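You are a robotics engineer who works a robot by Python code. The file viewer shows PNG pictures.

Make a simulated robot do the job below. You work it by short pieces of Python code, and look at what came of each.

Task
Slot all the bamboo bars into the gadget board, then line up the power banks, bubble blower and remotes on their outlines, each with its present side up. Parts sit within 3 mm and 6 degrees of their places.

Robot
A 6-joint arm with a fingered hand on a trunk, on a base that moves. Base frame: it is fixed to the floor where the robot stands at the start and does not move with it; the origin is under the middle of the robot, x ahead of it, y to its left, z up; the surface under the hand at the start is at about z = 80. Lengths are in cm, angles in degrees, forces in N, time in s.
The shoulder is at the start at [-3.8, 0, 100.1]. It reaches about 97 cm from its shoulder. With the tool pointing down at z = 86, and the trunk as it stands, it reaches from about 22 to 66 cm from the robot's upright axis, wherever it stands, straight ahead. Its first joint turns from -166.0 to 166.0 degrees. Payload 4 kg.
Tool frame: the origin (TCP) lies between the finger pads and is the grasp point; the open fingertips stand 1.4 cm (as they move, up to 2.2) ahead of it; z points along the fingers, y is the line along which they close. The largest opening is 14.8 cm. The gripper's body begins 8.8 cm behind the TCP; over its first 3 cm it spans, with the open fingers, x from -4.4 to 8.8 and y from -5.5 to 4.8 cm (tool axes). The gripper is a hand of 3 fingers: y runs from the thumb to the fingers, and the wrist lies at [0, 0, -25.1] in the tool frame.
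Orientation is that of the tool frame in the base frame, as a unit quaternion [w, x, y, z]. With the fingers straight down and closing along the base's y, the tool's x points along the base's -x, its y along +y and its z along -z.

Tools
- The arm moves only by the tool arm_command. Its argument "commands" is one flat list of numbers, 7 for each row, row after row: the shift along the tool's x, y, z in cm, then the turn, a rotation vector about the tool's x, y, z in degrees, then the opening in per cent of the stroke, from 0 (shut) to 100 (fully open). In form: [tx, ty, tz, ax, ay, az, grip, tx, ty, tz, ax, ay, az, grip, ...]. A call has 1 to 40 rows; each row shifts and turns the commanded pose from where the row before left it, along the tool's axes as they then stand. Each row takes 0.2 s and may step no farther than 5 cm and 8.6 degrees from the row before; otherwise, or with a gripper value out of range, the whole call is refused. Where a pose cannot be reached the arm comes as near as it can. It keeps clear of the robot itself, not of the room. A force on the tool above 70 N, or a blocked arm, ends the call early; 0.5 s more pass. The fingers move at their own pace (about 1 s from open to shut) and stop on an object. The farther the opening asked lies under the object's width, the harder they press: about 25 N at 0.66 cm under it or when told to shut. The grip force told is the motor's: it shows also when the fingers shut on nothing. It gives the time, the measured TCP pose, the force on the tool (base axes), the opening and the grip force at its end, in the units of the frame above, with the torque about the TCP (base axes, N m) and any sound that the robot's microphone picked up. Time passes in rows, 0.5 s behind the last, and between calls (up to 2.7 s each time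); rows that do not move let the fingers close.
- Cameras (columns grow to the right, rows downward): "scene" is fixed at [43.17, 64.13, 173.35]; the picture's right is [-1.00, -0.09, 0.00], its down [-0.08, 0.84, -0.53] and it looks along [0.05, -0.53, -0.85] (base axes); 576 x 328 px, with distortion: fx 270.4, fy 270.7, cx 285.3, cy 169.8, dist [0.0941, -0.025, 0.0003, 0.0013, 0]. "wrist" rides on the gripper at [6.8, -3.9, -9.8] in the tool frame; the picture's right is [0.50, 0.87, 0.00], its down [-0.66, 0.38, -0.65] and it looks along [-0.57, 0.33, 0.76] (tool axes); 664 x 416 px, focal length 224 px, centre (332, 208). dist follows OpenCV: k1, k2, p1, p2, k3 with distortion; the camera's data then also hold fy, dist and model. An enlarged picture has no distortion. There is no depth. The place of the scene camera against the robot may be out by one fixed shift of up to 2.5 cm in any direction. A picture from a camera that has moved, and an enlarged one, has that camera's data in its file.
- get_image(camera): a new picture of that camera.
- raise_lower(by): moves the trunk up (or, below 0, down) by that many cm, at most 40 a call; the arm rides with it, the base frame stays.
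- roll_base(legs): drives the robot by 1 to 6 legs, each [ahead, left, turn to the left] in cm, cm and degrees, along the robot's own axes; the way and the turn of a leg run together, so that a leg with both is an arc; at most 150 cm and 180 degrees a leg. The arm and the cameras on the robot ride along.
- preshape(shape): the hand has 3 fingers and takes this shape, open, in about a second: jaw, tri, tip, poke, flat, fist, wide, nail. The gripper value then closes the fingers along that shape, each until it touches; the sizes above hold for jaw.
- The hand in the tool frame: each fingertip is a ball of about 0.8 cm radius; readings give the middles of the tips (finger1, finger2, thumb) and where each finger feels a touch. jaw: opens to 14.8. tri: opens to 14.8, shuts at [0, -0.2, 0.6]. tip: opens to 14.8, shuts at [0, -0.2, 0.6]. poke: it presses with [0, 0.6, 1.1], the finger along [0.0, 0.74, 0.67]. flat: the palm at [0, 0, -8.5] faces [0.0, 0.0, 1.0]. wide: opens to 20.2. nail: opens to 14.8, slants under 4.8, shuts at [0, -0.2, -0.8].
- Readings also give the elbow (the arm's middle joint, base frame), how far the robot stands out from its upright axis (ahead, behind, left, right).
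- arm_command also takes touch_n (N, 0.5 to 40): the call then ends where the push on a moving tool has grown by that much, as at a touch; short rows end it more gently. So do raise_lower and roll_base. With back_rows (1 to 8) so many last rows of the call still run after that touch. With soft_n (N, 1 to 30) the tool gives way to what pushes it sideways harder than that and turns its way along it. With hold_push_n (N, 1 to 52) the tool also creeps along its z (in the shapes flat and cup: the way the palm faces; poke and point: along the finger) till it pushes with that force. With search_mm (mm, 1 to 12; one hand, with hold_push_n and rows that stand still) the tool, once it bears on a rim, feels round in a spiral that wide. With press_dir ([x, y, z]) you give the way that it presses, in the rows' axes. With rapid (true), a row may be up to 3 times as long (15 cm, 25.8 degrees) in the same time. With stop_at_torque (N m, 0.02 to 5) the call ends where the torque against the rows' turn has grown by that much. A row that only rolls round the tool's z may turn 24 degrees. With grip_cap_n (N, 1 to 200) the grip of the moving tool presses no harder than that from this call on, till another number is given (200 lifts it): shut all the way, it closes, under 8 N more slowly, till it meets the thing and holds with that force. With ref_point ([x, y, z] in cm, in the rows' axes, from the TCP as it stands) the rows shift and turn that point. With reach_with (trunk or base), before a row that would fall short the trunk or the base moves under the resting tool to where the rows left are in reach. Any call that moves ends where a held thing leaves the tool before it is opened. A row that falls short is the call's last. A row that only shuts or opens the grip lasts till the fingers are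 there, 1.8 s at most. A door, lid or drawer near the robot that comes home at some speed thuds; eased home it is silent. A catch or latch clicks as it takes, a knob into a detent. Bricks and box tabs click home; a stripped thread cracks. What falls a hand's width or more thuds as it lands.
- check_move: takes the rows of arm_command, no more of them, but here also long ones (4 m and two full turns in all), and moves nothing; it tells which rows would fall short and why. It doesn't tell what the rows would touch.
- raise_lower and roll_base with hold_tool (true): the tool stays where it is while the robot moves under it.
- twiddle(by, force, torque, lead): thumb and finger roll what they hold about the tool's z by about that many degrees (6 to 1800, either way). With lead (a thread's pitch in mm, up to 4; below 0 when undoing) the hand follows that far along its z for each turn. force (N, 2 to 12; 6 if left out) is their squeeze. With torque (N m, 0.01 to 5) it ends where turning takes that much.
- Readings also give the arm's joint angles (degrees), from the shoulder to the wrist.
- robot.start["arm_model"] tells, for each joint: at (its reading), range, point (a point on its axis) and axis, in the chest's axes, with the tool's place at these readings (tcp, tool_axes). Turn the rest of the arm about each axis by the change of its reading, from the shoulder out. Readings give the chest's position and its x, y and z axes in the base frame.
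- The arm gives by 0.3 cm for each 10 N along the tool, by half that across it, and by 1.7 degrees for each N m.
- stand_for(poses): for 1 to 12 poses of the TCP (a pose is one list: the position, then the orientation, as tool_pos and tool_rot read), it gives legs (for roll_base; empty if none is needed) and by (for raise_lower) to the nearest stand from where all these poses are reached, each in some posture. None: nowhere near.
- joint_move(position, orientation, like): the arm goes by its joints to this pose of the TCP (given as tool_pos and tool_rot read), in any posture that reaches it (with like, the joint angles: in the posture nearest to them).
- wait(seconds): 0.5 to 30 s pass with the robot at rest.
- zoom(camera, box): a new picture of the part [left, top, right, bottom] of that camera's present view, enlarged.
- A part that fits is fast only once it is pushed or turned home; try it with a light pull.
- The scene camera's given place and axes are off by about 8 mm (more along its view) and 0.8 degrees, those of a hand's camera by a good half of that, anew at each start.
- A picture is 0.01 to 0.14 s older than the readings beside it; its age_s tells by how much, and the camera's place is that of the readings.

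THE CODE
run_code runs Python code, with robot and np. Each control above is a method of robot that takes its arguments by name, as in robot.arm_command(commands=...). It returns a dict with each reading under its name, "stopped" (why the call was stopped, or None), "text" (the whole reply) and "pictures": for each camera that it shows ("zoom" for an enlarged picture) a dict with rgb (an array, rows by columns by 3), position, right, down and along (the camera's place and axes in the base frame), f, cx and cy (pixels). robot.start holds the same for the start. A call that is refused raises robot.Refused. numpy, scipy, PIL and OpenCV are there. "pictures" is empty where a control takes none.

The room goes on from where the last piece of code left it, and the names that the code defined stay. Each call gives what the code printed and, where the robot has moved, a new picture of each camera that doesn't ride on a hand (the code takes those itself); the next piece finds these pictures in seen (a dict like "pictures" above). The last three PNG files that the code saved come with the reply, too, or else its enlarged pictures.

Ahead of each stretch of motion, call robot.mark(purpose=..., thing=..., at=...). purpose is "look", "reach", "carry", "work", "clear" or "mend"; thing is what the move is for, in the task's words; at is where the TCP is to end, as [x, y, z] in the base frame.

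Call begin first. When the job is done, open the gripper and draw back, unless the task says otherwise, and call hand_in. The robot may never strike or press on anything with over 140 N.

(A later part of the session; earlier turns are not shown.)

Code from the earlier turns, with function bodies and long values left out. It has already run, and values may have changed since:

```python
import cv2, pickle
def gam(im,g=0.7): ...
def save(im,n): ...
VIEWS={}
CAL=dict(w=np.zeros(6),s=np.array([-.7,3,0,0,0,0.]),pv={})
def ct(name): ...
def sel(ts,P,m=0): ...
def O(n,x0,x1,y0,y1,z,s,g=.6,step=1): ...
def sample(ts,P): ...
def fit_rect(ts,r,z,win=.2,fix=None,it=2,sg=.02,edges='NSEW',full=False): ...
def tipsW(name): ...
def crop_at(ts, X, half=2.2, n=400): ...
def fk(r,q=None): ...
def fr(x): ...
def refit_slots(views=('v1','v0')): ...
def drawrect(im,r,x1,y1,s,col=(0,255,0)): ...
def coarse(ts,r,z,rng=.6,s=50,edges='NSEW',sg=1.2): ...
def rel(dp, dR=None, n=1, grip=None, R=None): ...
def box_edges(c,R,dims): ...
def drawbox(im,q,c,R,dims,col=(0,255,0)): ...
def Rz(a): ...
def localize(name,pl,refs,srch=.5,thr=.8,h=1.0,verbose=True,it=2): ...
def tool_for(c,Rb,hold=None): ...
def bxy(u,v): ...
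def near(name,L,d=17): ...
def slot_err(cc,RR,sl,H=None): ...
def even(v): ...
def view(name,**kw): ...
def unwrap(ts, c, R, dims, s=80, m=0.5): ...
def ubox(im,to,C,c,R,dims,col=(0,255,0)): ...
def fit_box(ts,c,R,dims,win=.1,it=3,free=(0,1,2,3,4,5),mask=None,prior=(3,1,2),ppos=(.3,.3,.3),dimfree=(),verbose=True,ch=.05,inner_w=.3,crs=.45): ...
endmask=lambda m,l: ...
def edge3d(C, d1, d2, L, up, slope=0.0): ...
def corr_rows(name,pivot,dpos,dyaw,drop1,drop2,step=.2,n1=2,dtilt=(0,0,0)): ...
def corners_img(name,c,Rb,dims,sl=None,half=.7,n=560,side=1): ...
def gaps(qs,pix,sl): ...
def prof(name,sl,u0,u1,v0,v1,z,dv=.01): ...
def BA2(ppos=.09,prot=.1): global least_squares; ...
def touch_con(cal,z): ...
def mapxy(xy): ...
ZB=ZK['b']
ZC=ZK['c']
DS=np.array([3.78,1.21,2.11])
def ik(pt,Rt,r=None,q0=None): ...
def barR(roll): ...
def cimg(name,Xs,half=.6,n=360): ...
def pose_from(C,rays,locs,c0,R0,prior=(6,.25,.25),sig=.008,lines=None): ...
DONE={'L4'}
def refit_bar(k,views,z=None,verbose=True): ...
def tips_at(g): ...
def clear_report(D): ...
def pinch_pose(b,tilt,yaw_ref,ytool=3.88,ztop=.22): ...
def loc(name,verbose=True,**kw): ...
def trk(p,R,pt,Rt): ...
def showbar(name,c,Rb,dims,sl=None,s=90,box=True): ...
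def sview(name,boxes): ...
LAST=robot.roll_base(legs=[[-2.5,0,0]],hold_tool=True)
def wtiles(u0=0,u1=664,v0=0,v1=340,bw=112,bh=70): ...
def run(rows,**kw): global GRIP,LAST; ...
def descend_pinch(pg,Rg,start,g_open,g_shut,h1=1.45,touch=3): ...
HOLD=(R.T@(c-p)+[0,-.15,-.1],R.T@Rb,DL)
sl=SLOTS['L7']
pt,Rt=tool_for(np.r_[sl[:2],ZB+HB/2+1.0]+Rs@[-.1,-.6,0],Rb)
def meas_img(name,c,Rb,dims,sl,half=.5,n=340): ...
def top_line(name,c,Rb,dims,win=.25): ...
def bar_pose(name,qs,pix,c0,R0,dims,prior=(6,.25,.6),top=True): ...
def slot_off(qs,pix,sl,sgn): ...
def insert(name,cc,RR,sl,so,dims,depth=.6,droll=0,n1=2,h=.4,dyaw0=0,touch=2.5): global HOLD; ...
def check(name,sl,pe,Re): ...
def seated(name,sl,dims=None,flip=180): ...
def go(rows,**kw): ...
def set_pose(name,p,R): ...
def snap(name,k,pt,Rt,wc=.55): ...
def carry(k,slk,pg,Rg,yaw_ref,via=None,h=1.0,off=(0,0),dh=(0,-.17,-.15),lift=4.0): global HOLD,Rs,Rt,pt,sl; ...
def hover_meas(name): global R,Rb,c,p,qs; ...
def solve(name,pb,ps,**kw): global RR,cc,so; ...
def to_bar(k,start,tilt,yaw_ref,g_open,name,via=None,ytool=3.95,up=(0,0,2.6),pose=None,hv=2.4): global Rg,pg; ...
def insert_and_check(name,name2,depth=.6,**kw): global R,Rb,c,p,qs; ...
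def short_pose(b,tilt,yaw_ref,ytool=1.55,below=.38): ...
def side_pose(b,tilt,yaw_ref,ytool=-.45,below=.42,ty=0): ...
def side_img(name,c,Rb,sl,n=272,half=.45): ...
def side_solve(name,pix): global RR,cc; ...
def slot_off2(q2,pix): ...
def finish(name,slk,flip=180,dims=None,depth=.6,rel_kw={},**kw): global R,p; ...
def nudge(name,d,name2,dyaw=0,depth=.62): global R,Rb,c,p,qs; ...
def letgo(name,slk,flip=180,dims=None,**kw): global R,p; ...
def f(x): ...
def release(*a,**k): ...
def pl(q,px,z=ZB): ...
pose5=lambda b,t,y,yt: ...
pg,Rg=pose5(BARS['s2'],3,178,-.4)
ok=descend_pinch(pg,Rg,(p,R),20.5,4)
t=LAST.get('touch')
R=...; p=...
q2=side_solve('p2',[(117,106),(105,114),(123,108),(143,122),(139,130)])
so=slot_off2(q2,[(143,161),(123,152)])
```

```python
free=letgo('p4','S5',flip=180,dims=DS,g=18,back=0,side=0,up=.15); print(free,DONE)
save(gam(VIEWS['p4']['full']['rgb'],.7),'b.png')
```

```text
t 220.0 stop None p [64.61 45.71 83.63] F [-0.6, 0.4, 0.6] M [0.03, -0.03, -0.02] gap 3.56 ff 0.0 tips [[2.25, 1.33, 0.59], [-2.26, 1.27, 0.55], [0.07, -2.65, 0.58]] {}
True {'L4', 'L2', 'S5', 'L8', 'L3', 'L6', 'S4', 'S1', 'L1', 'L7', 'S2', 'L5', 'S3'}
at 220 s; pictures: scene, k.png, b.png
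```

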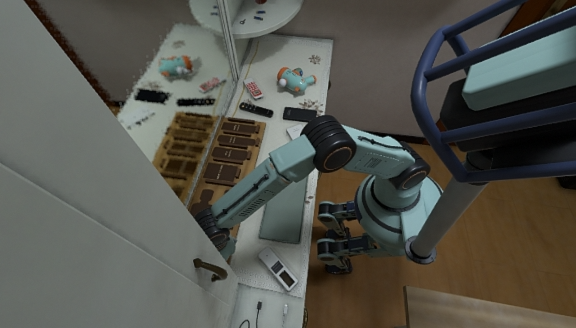

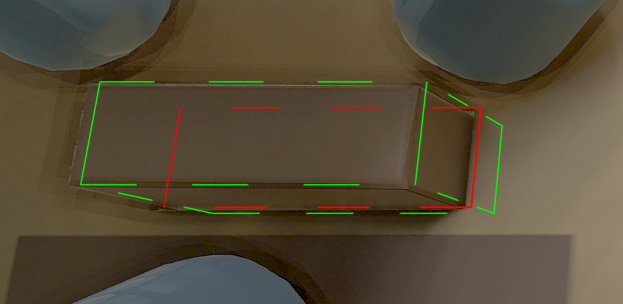

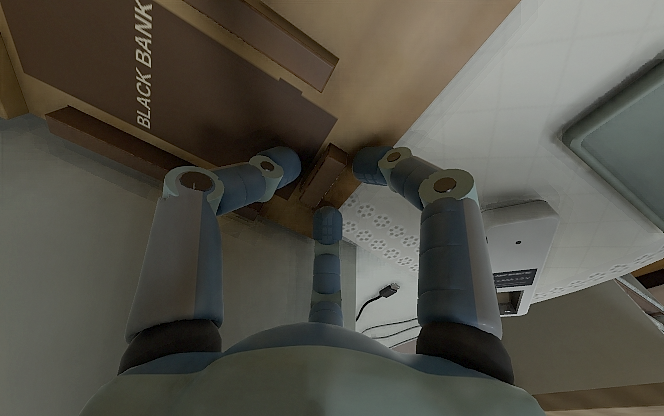

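```python
print({k:(np.array(v['full']['position']).round(0).tolist(),k in CAL['pv']) for k,v in VIEWS.items()})
save(O('v1',58,84,-18,22,ZB,32),'a.png'); save(O('v0',58,84,-18,22,ZB,32),'b.png'); save(O('s0',58,84,-18,22,ZB,32),'c.png')
```

```text
{'v0': ([28.0, -5.0, 117.0], True), 'v1': ([44.0, 11.0, 117.0], True), 's0': ([43.0, 64.0, 173.0], False), 'v2': ([35.0, 32.0, 98.0], True), 's1': ([43.0, 64.0, 173.0], False), 'g1': ([35.0, 32.0, 93.0], True), 'g2': ([35.0, 32.0, 93.0], True), 'g3': ([35.0, 32.0, 93.0], True), 'h1': ([64.0, 2.0, 95.0], True), 'h2': ([64.0, 2.0, 94.0], True), 'h3': ([64.0, 2.0, 94.0], True), 'h4': ([64.0, 2.0, 94.0], True), 'h5': ([64.0, 2.0, 94.0], True), 'h6': ([64.0, 2.0, 94.0], True), 'h7': ([64.0, 2.0, 97.0], True), 'h8': ([64.0, 2.0, 95.0], True), 'm1': ([64.0, -1.0, 95.0], True), 'm2': ([64.0, -1.0, 93.0], True), 'm3': ([65.0, 18.0, 93.0], True), 'm4': ([65.0, 18.0, 92.0], True), 'm5': ([65.0, 18.0, 93.0], True), 'e1': ([36.0, 31.0, 95.0], True), 's2': ([43.0, 64.0, 173.0], False), 'e2': ([35.0, 31.0, 94.0], True), 'e3': ([35.0, 31.0, 95.0], True), 'e4': ([34.0, 31.0, 93.0], True), 'e5': ([66.0, 42.0, 94.0], True), 'e6': ([67.0, 42.0, 93.0], True), 'e7': ([66.0, 42.0, 93.0], True), 'f1': ([40.0, 30.0, 97.0], True), 'f2': ([66.0, 35.0, 96.0], True), 'f3': ([66.0, 35.0, 94.0], True), 'f4': ([66.0, 34.0, 94.0], True), 'b1': ([44.0, 35.0, 97.0], True), 'b2': ([59.0, 37.0, 96.0], True), 'b3': ([59.0, 37.0, 94.0], True), 'b4': ([58.0, 37.0, 94.0], True), 'c1': ([53.0, 36.0, 97.0], True), 'c2': ([59.0, 11.0, 95.0], True), 'c3': ([59.0, 11.0, 94.0], True), 'c4': ([58.0, 11.0, 94.0], True), 'd1': ([39.0, 4.0, 97.0], True), 'd2': ([63.0, -6.0, 96.0], True), 'd3': ([63.0, -6.0, 95.0], True), 'd4': ([63.0, -6.0, 95.0], True), 'i1': ([48.0, 16.0,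 95.0], True), 'i2': ([48.0, 16.0, 93.0], True), 'i3': ([59.0, -3.0, 95.0], True), 'i4': ([59.0, -3.0, 93.0], True), 'i5': ([59.0, -3.0, 93.0], True), 'j1': ([41.0, 30.0, 97.0], True), 'j2': ([65.0, 13.0, 96.0], True), 'j2x': ([65.0, 13.0, 95.0], True), 'j3': ([65.0, 13.0, 94.0], True), 'j4': ([64.0, 12.0, 94.0], True), 'k1': ([46.0, 31.0, 96.0], True), 'k2': ([63.0, -12.0, 96.0], True), 'k3': ([63.0, -12.0, 94.0], True), 'k4': ([63.0, -13.0, 94.0], True), 'l1': ([51.0, 21.0, 97.0], True), 'l2': ([60.0, 4.0, 96.0], True), 'l3': ([60.0, 4.0, 95.0], True), 'l4': ([59.0, 4.0, 95.0], True), 'n1': ([47.0, 23.0, 95.0], True), 's3': ([43.0, 64.0, 173.0], False), 'n2': ([47.0, 23.0, 95.0], True), 'n3': ([63.0, 21.0, 95.0], True), 'n4': ([64.0, 20.0, 94.0], True), 'n5': ([64.0, 20.0, 93.0], True), 'n6': ([63.0, 20.0, 94.0], True), 'o1': ([39.0, 30.0, 97.0], True), 'o2': ([62.0, -19.0, 96.0], True), 'o3': ([63.0, -19.0, 95.0], True), 'o4': ([62.0, -19.0, 94.0], True), 'o5': ([62.0, -20.0, 94.0], True), 'p1': ([38.0, 11.0, 95.0], True), 'p2': ([68.0, 37.0, 94.0], True), 'p3': ([67.0, 38.0, 93.0], True), 'p4': ([67.0, 38.0, 93.0], True)}
at 220 s; pictures: a.png, b.png, c.png
```

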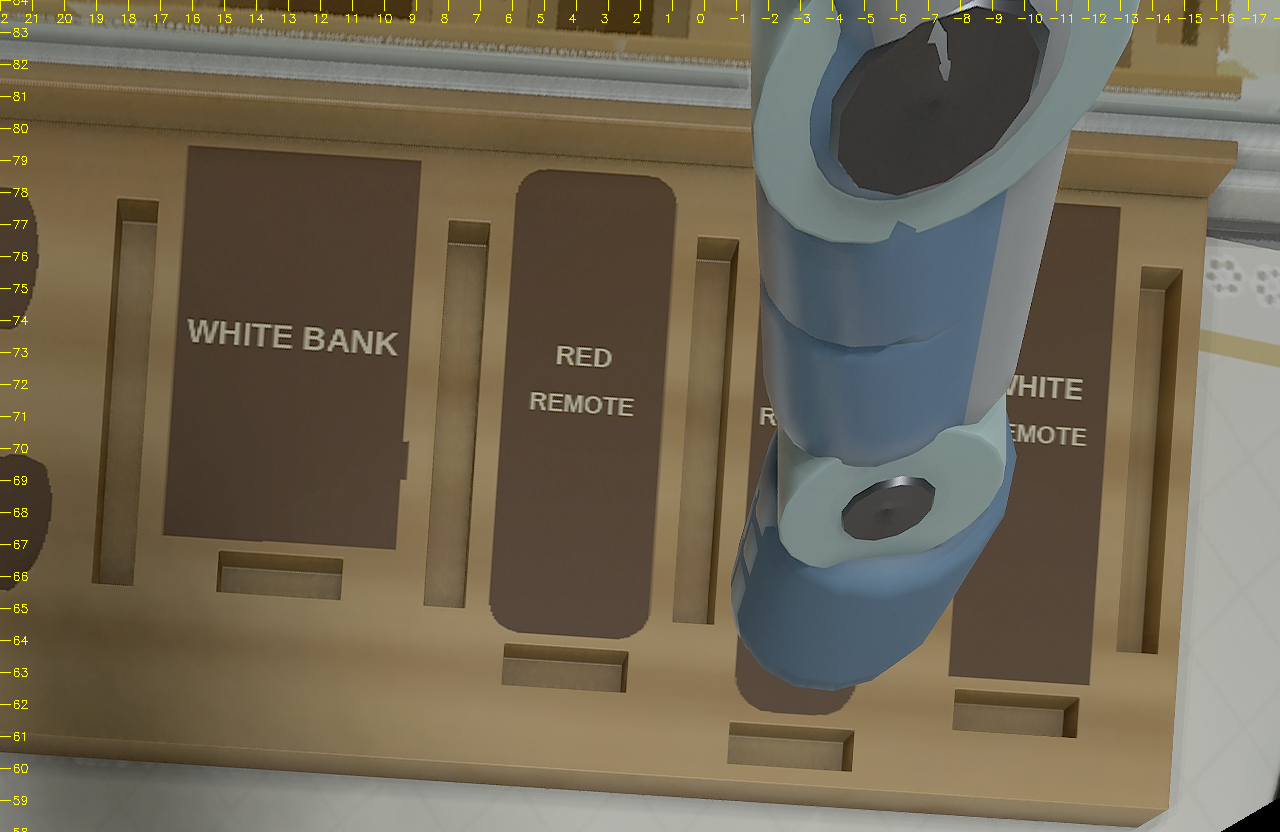

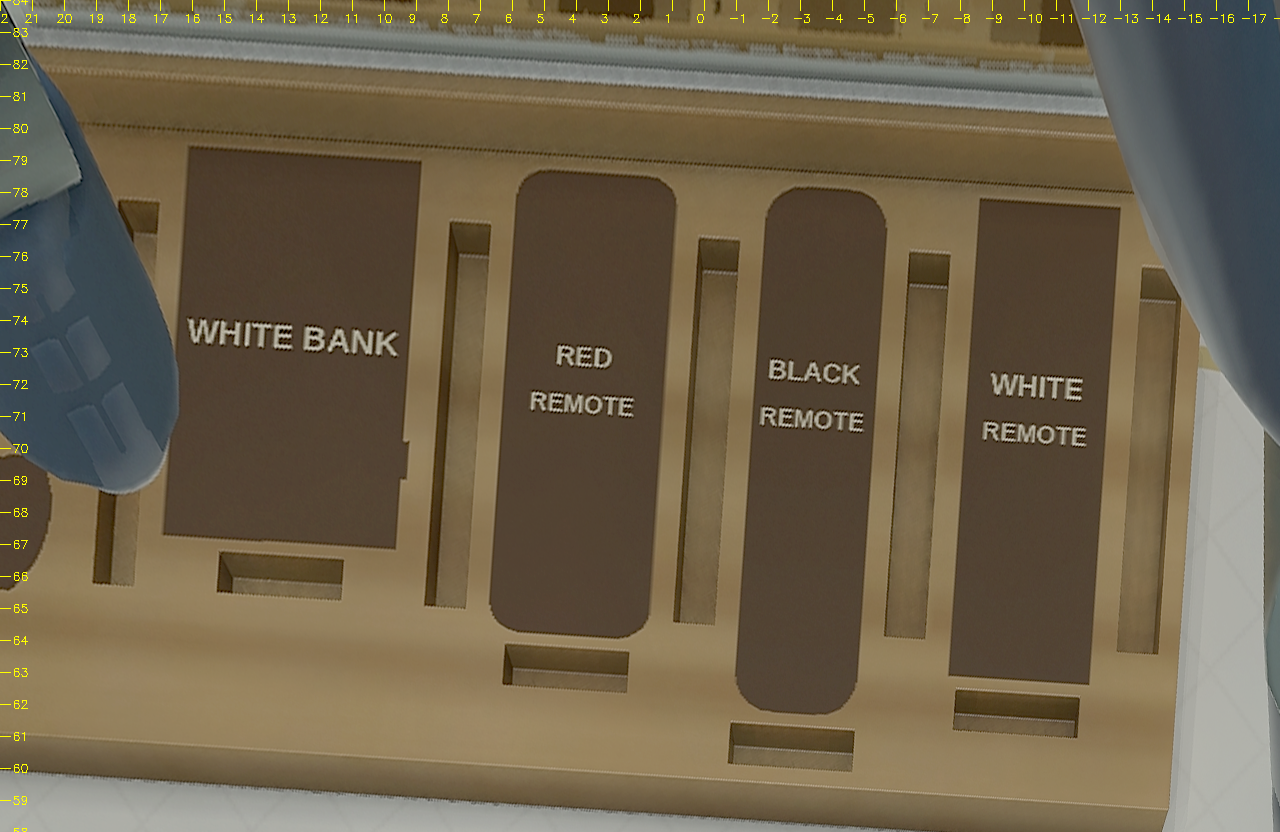

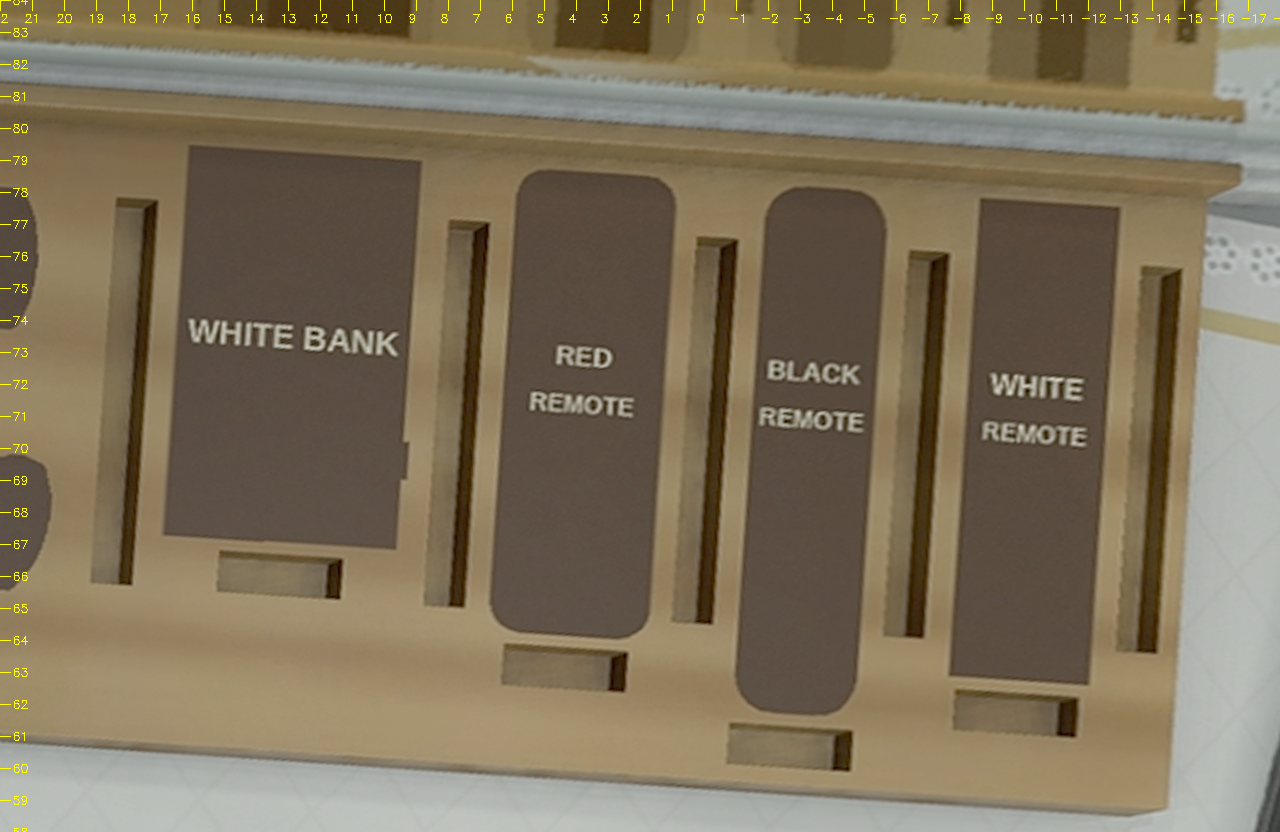

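```python
save(O('v1',60,86,15,54,ZB,32),'a.png'); save(O('s0',60,86,15,54,ZB,32),'b.png')
OUT={}
for k,r0 in dict(WR=(70.2,-10.35,-3.82,14.95,4.42),KR=(69.9,-3.3,-3.82,16.45,3.8),RR=(71.35,3.8,-3.82,14.55,5.03),WB=(73.15,12.9,-3.82,12.15,7.3)).items():
    o=[]
    for n in('v0','s0','v1'):
        if n=='v1' and k in('WR','KR'): continue
        r,q=fit_rect(ct(n),r0,ZB,win=.15); print(k,n,r.round(3),q); o.append(r)
    OUT[k]=np.median(o,0)
```

```text
WR v0 [ 70.199 -10.328  -3.779  14.946   4.404] {'N': 1.0, 'S': 1.0, 'E': 1.0, 'W': 1.0}
WR s0 [ 70.2   -10.333  -3.754  14.954   4.362] {'N': 1.0, 'S': 1.0, 'E': 1.0, 'W': 1.0}
KR v0 [69.909 -3.353 -3.798 16.405  3.815] {'N': 0.8, 'S': 1.0, 'E': 0.9, 'W': 0.9}
KR s0 [69.907 -3.343 -3.797 16.398  3.794] {'N': 0.5, 'S': 0.2, 'E': 0.9, 'W': 0.9}
RR v0 [71.367  3.795 -3.822 14.464  4.994] {'N': 1.0, 'S': 1.0, 'E': 1.0, 'W': 0.9}
RR s0 [71.364  3.788 -3.76  14.484  4.985] {'N': 1.0, 'S': 1.0, 'E': 0.9, 'W': 0.9}
RR v1 [71.369  3.799 -3.8   14.501  4.997] {'N': 1.0, 'S': 1.0, 'E': 1.0, 'W': 1.0}
WB v0 [73.131 12.86  -3.788 12.163  7.275] {'N': 1.0, 'S': 1.0, 'E': 1.0, 'W': 0.9}
WB s0 [73.139 12.86  -3.803 12.191  7.275] {'N': 1.0, 'S': 1.0, 'E': 0.9, 'W': 1.0}
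WB v1 [73.133 12.864 -3.779 12.191  7.279] {'N': 1.0, 'S': 1.0, 'E': 1.0, 'W': 1.0}
at 220 s; pictures: a.png, b.png
```

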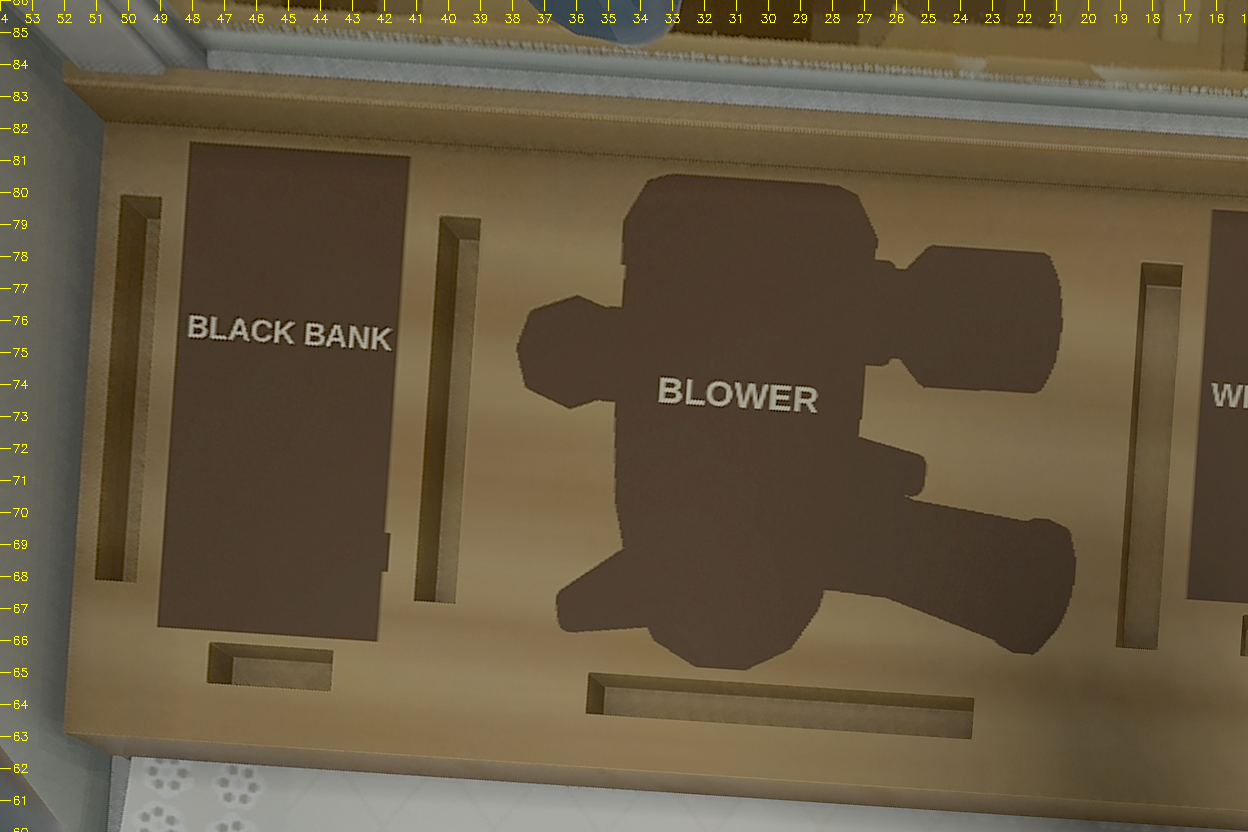

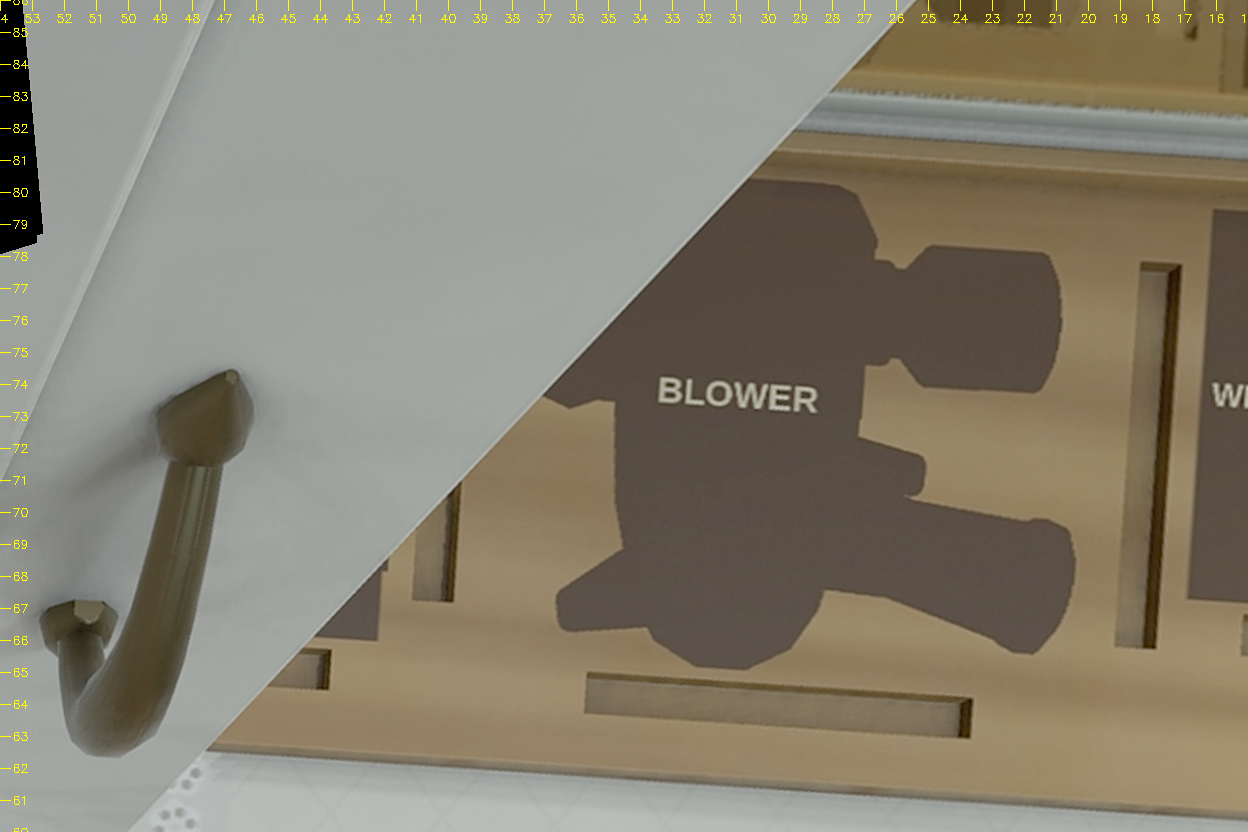

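```python
r,q=fit_rect(ct('v1'),(73.8,45.15,-3.82,15.15,6.9),ZB,win=.15); print(r.round(3),q); OUT['KB']=r
print([(n,[(round(t['f']/270.4,1)) for t in VIEWS[n]['tiles']]) for n in('s0','s1','s2','s3')])
def sz(cx,cy,w=96): 
    h=w*328/576; return [cx-w/2,cy-h/2,cx+w/2,cy+h/2]
sview('s4',[sz(278,270),sz(262,100),sz(298,82),sz(300,120),sz(250,30),sz(250,70)])
T=VIEWS['s4']['tiles']; print(T[0]['rgb'].shape)
save(np.vstack([np.hstack([gam(T[0]['rgb'],.8),gam(T[1]['rgb'],.8)]),np.hstack([gam(T[2]['rgb'],.8),gam(T[3]['rgb'],.6)])]),'a.png')
save(O('s4',36,58,36,58,ZC+2,40),'b.png')
```

```text
[73.761 45.138 -3.878 15.199  6.883] {'N': 1.0, 'S': 1.0, 'E': 0.9, 'W': 1.0}
[('s0', [6.1, 6.1, 6.1, 6.0, 6.1, 6.0, 6.1, 6.0, 6.1, 6.1, 6.1, 6.1, 6.1, 6.1, 6.1, 6.1, 6.1]), ('s1', [6.1, 6.1, 6.0, 6.1, 6.0, 6.1]), ('s2', [6.0, 6.0]), ('s3', [6.0, 6.0])]
(326, 576, 3)
at 220 s; pictures: a.png, b.png
```

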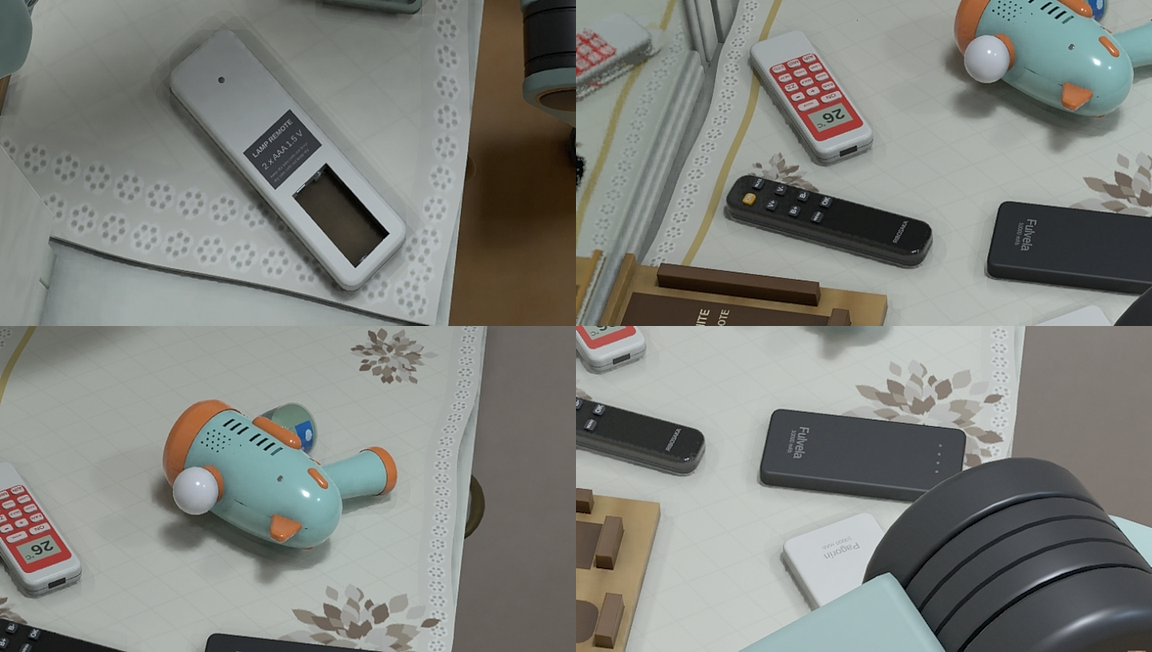

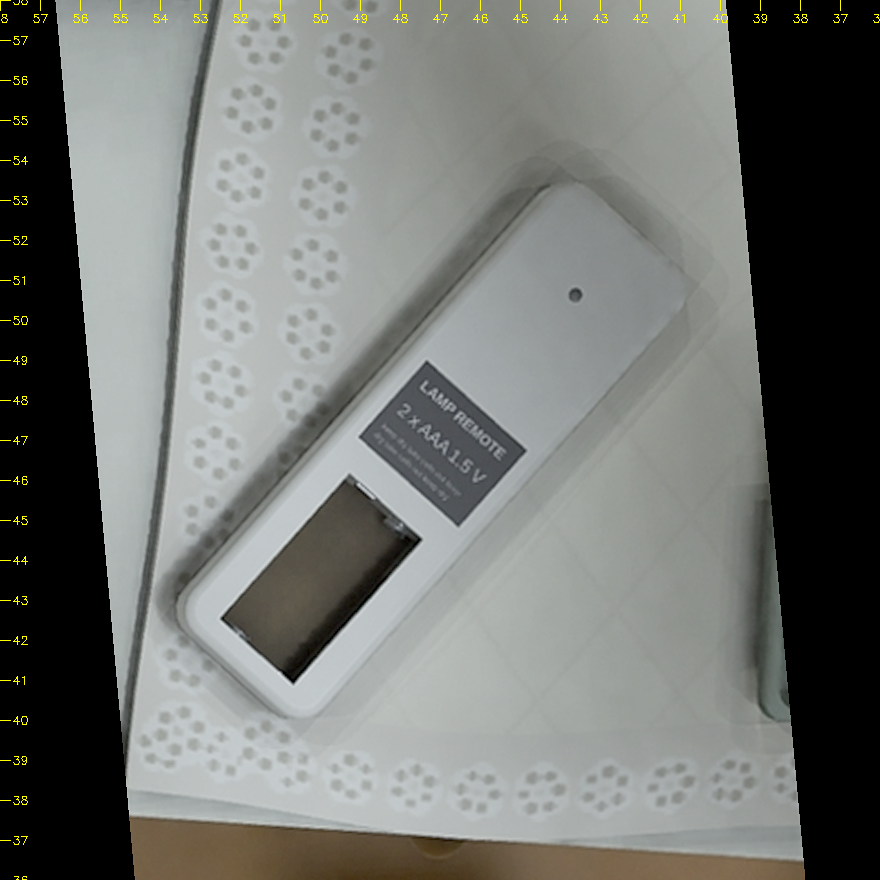

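```python
def OB(n,r,z,s,mx=1.,my=.8,g=.5):
    # ortho picture in the frame of rectangle r: its +x to the right, +y up
    L,W=r[3]/2+mx,r[4]/2+my; R_=Rz(r[2]); u=np.arange(-L,L,1/s)+.5/s; v=np.arange(W,-W,-1/s)-.5/s
    P=np.r_[r[:2],z]+u[None,:,None]*R_[:,0]+v[:,None,None]*R_[:,1]
    I,ok=sample(sel(ct(n),P[::max(1,len(v)//4),::max(1,len(u)//6)].reshape(-1,3),50),P); im=gam(I.astype(np.uint8),g).copy()
    for t in range(-int(L),int(L)+1):
        x=int((t+L)*s); cv2.line(im,(x,0),(x,6),(255,255,0),1); cv2.putText(im,str(t),(x-6,18),0,.35,(255,255,0),1)
    for t in range(-int(W),int(W)+1):
        y=int((W-t)*s); cv2.line(im,(0,y),(6,y),(255,255,0),1); cv2.putText(im,str(t),(8,y+4),0,.35,(255,255,0),1)
    return im
def vst(ims):
    W=max(i.shape[1] for i in ims); return np.vstack([np.pad(x,((0,4),(0,W-x.shape[1]),(0,0))) for x in ims])
def hst(ims):
    H=max(i.shape[0] for i in ims); return np.hstack([np.pad(x,((0,H-x.shape[0]),(0,4),(0,0))) for x in ims])
save(vst([OB('v0',OUT['WR'],ZB,70),OB('v0',OUT['KR'],ZB,70),OB('v1',OUT['RR'],ZB,70)]),'a.png')
save(vst([OB('k2',OUT['WR'],ZB,70),OB('d2',OUT['KR'],ZB,70),OB('h1',OUT['RR'],ZB,70)]),'b.png')
save(vst([OB('v1',OUT['WB'],ZB,60),OB('v1',OUT['KB'],ZB,60)]),'c.png')
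```

```text
at 220 s; pictures: a.png, b.png, c.png
```

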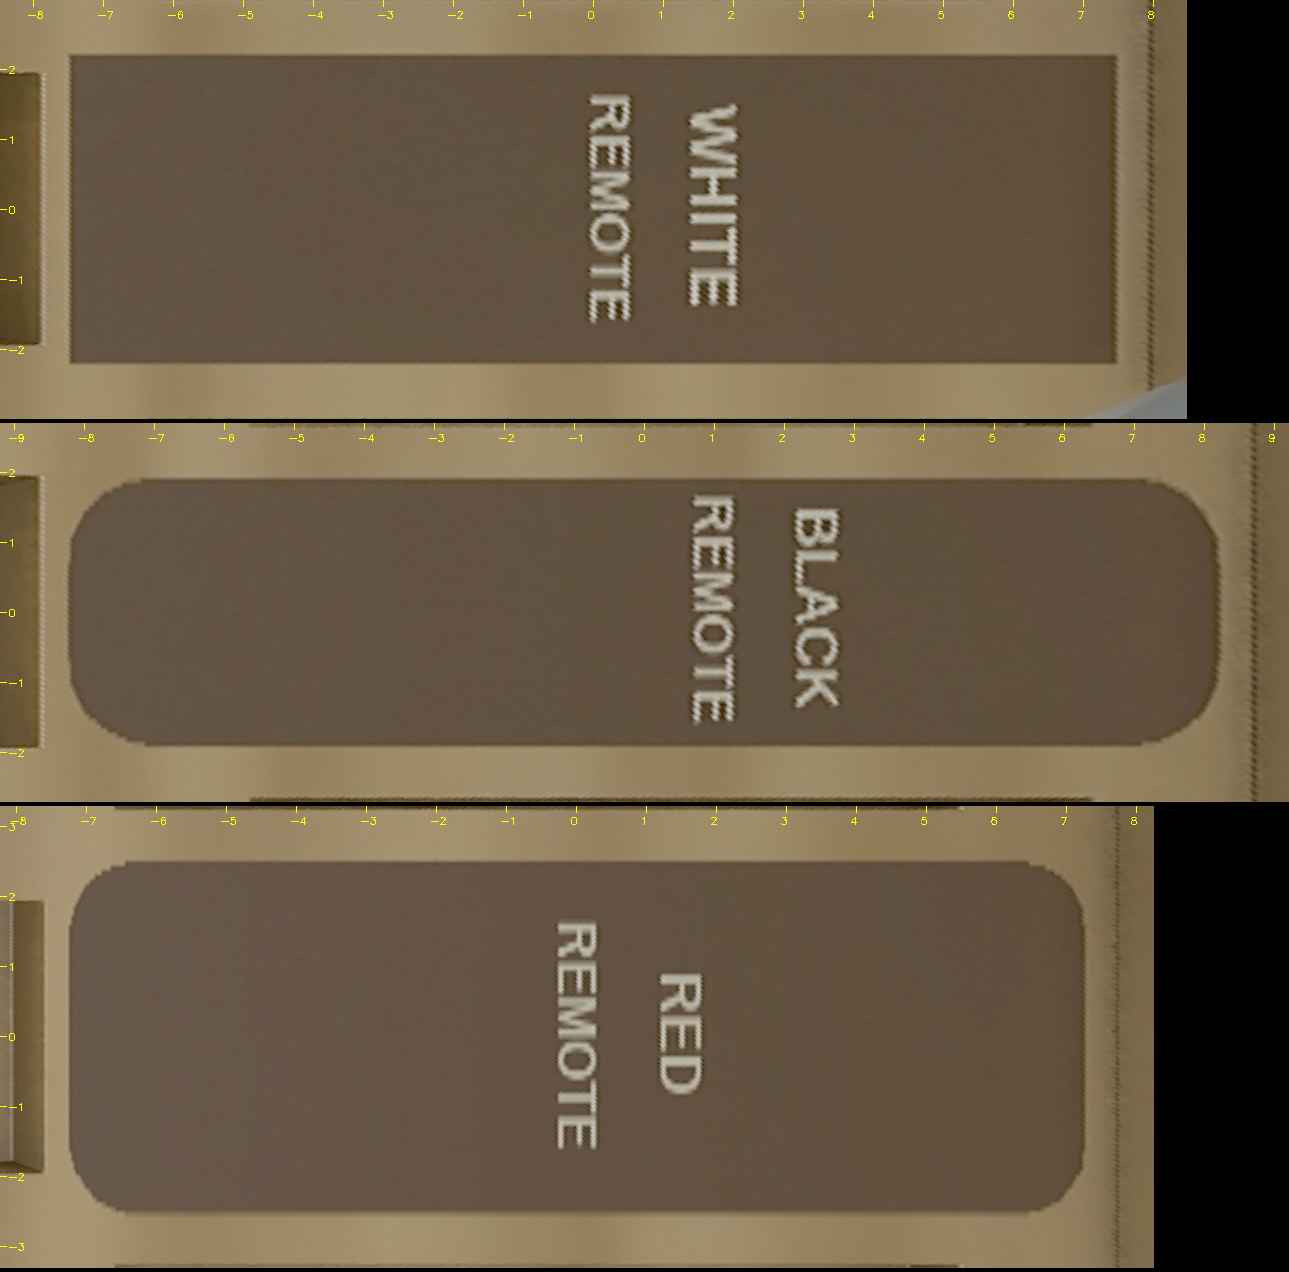

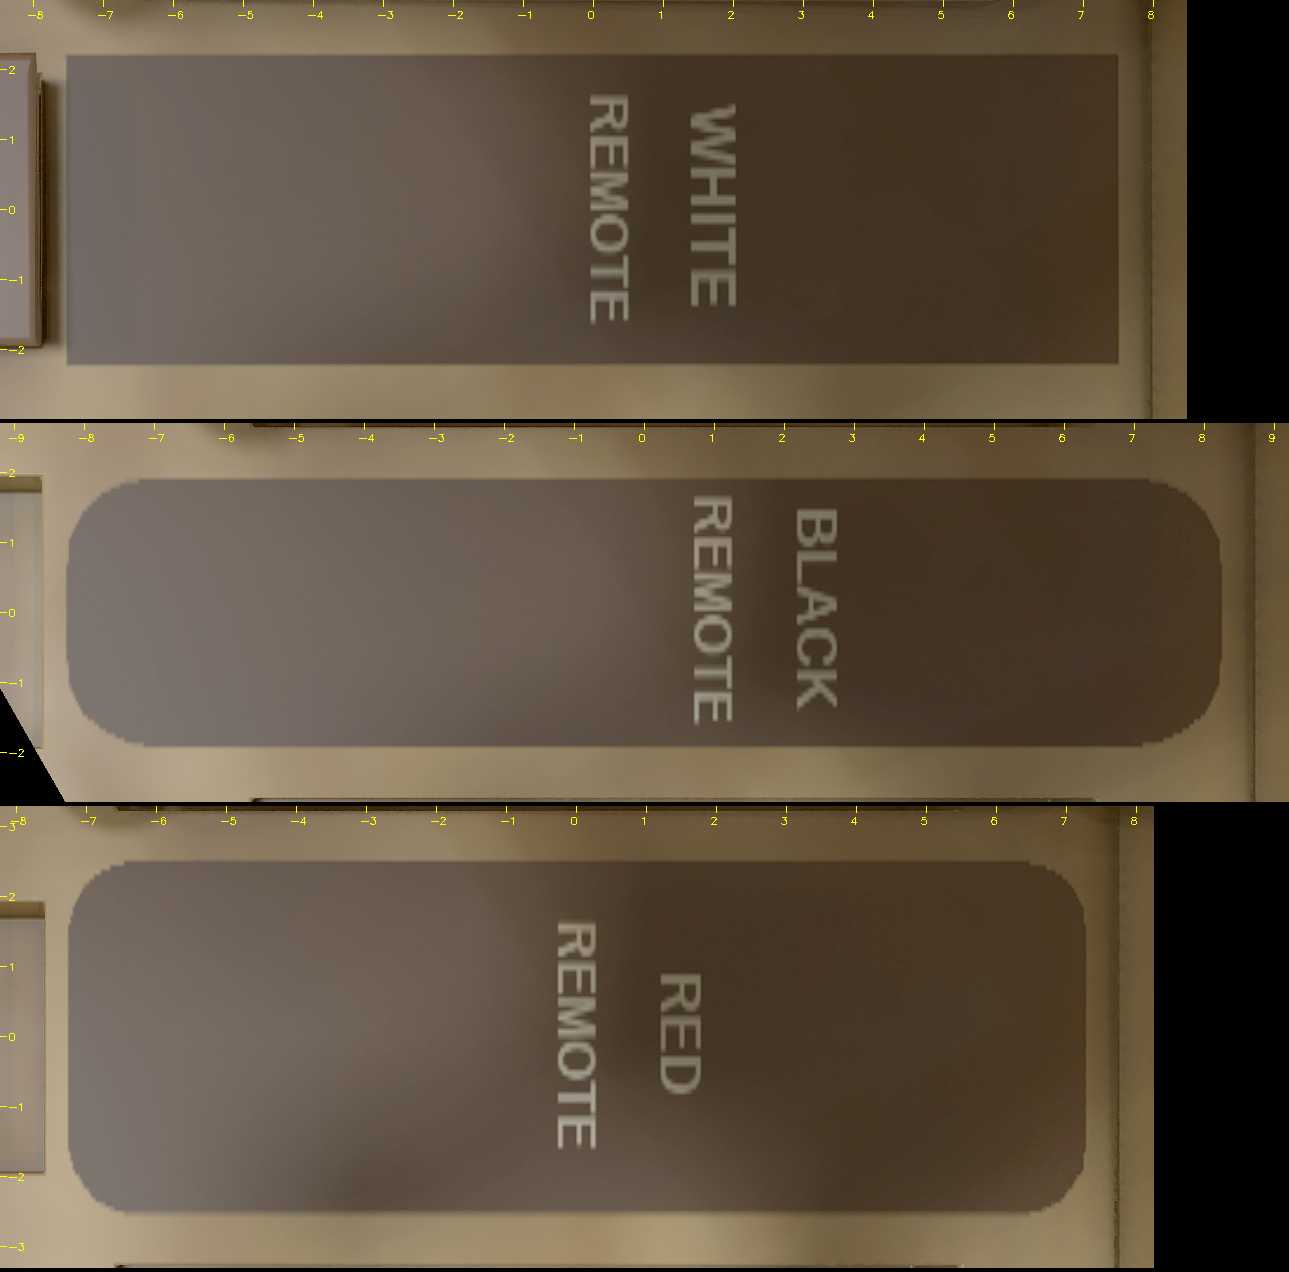

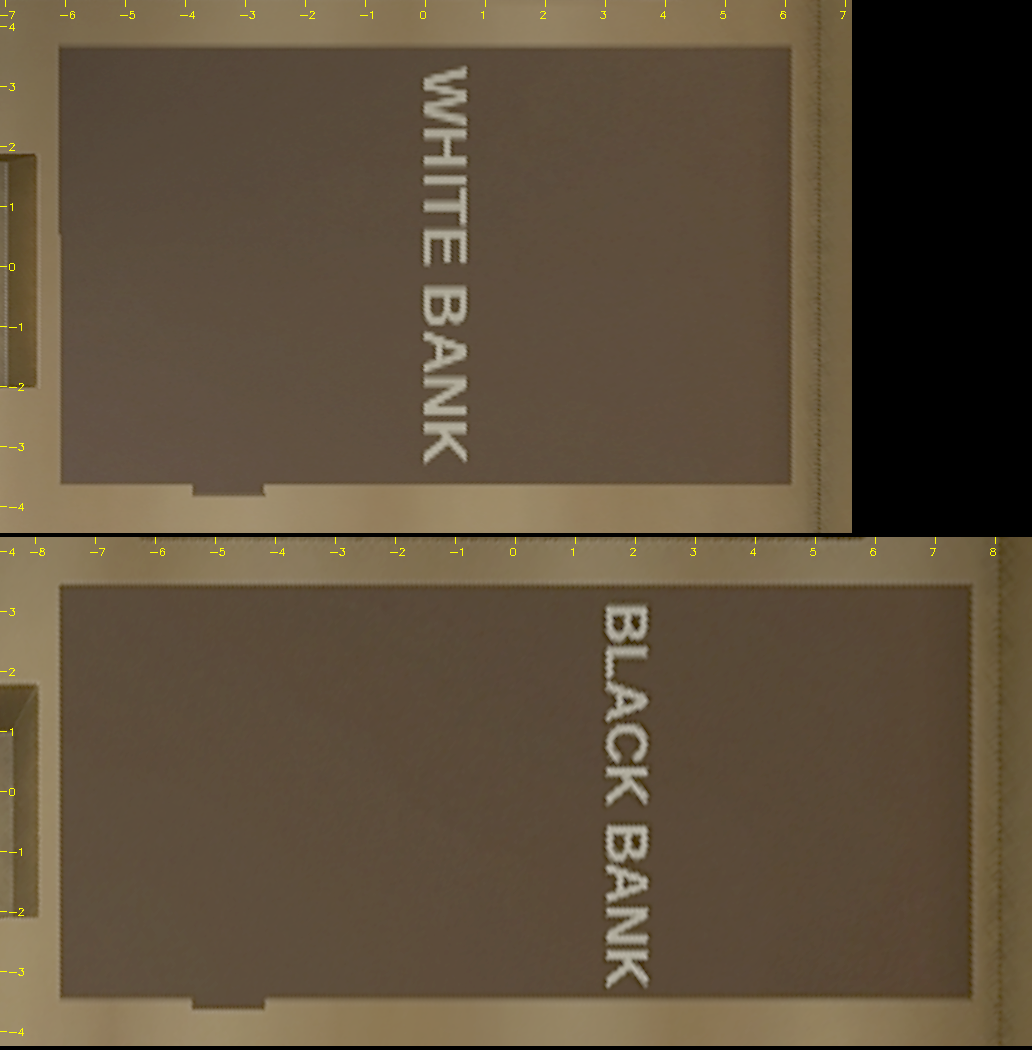

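```python
save(O('v0',33,76,-56,2,ZC+1.5,22,step=2),'a.png'); save(O('s0',33,76,-56,2,ZC+1.5,22,step=2),'b.png'); save(O('v1',33,76,-56,2,ZC+1.5,22,step=2),'c.png')
```

```text
at 220 s; pictures: a.png, b.png, c.png
```

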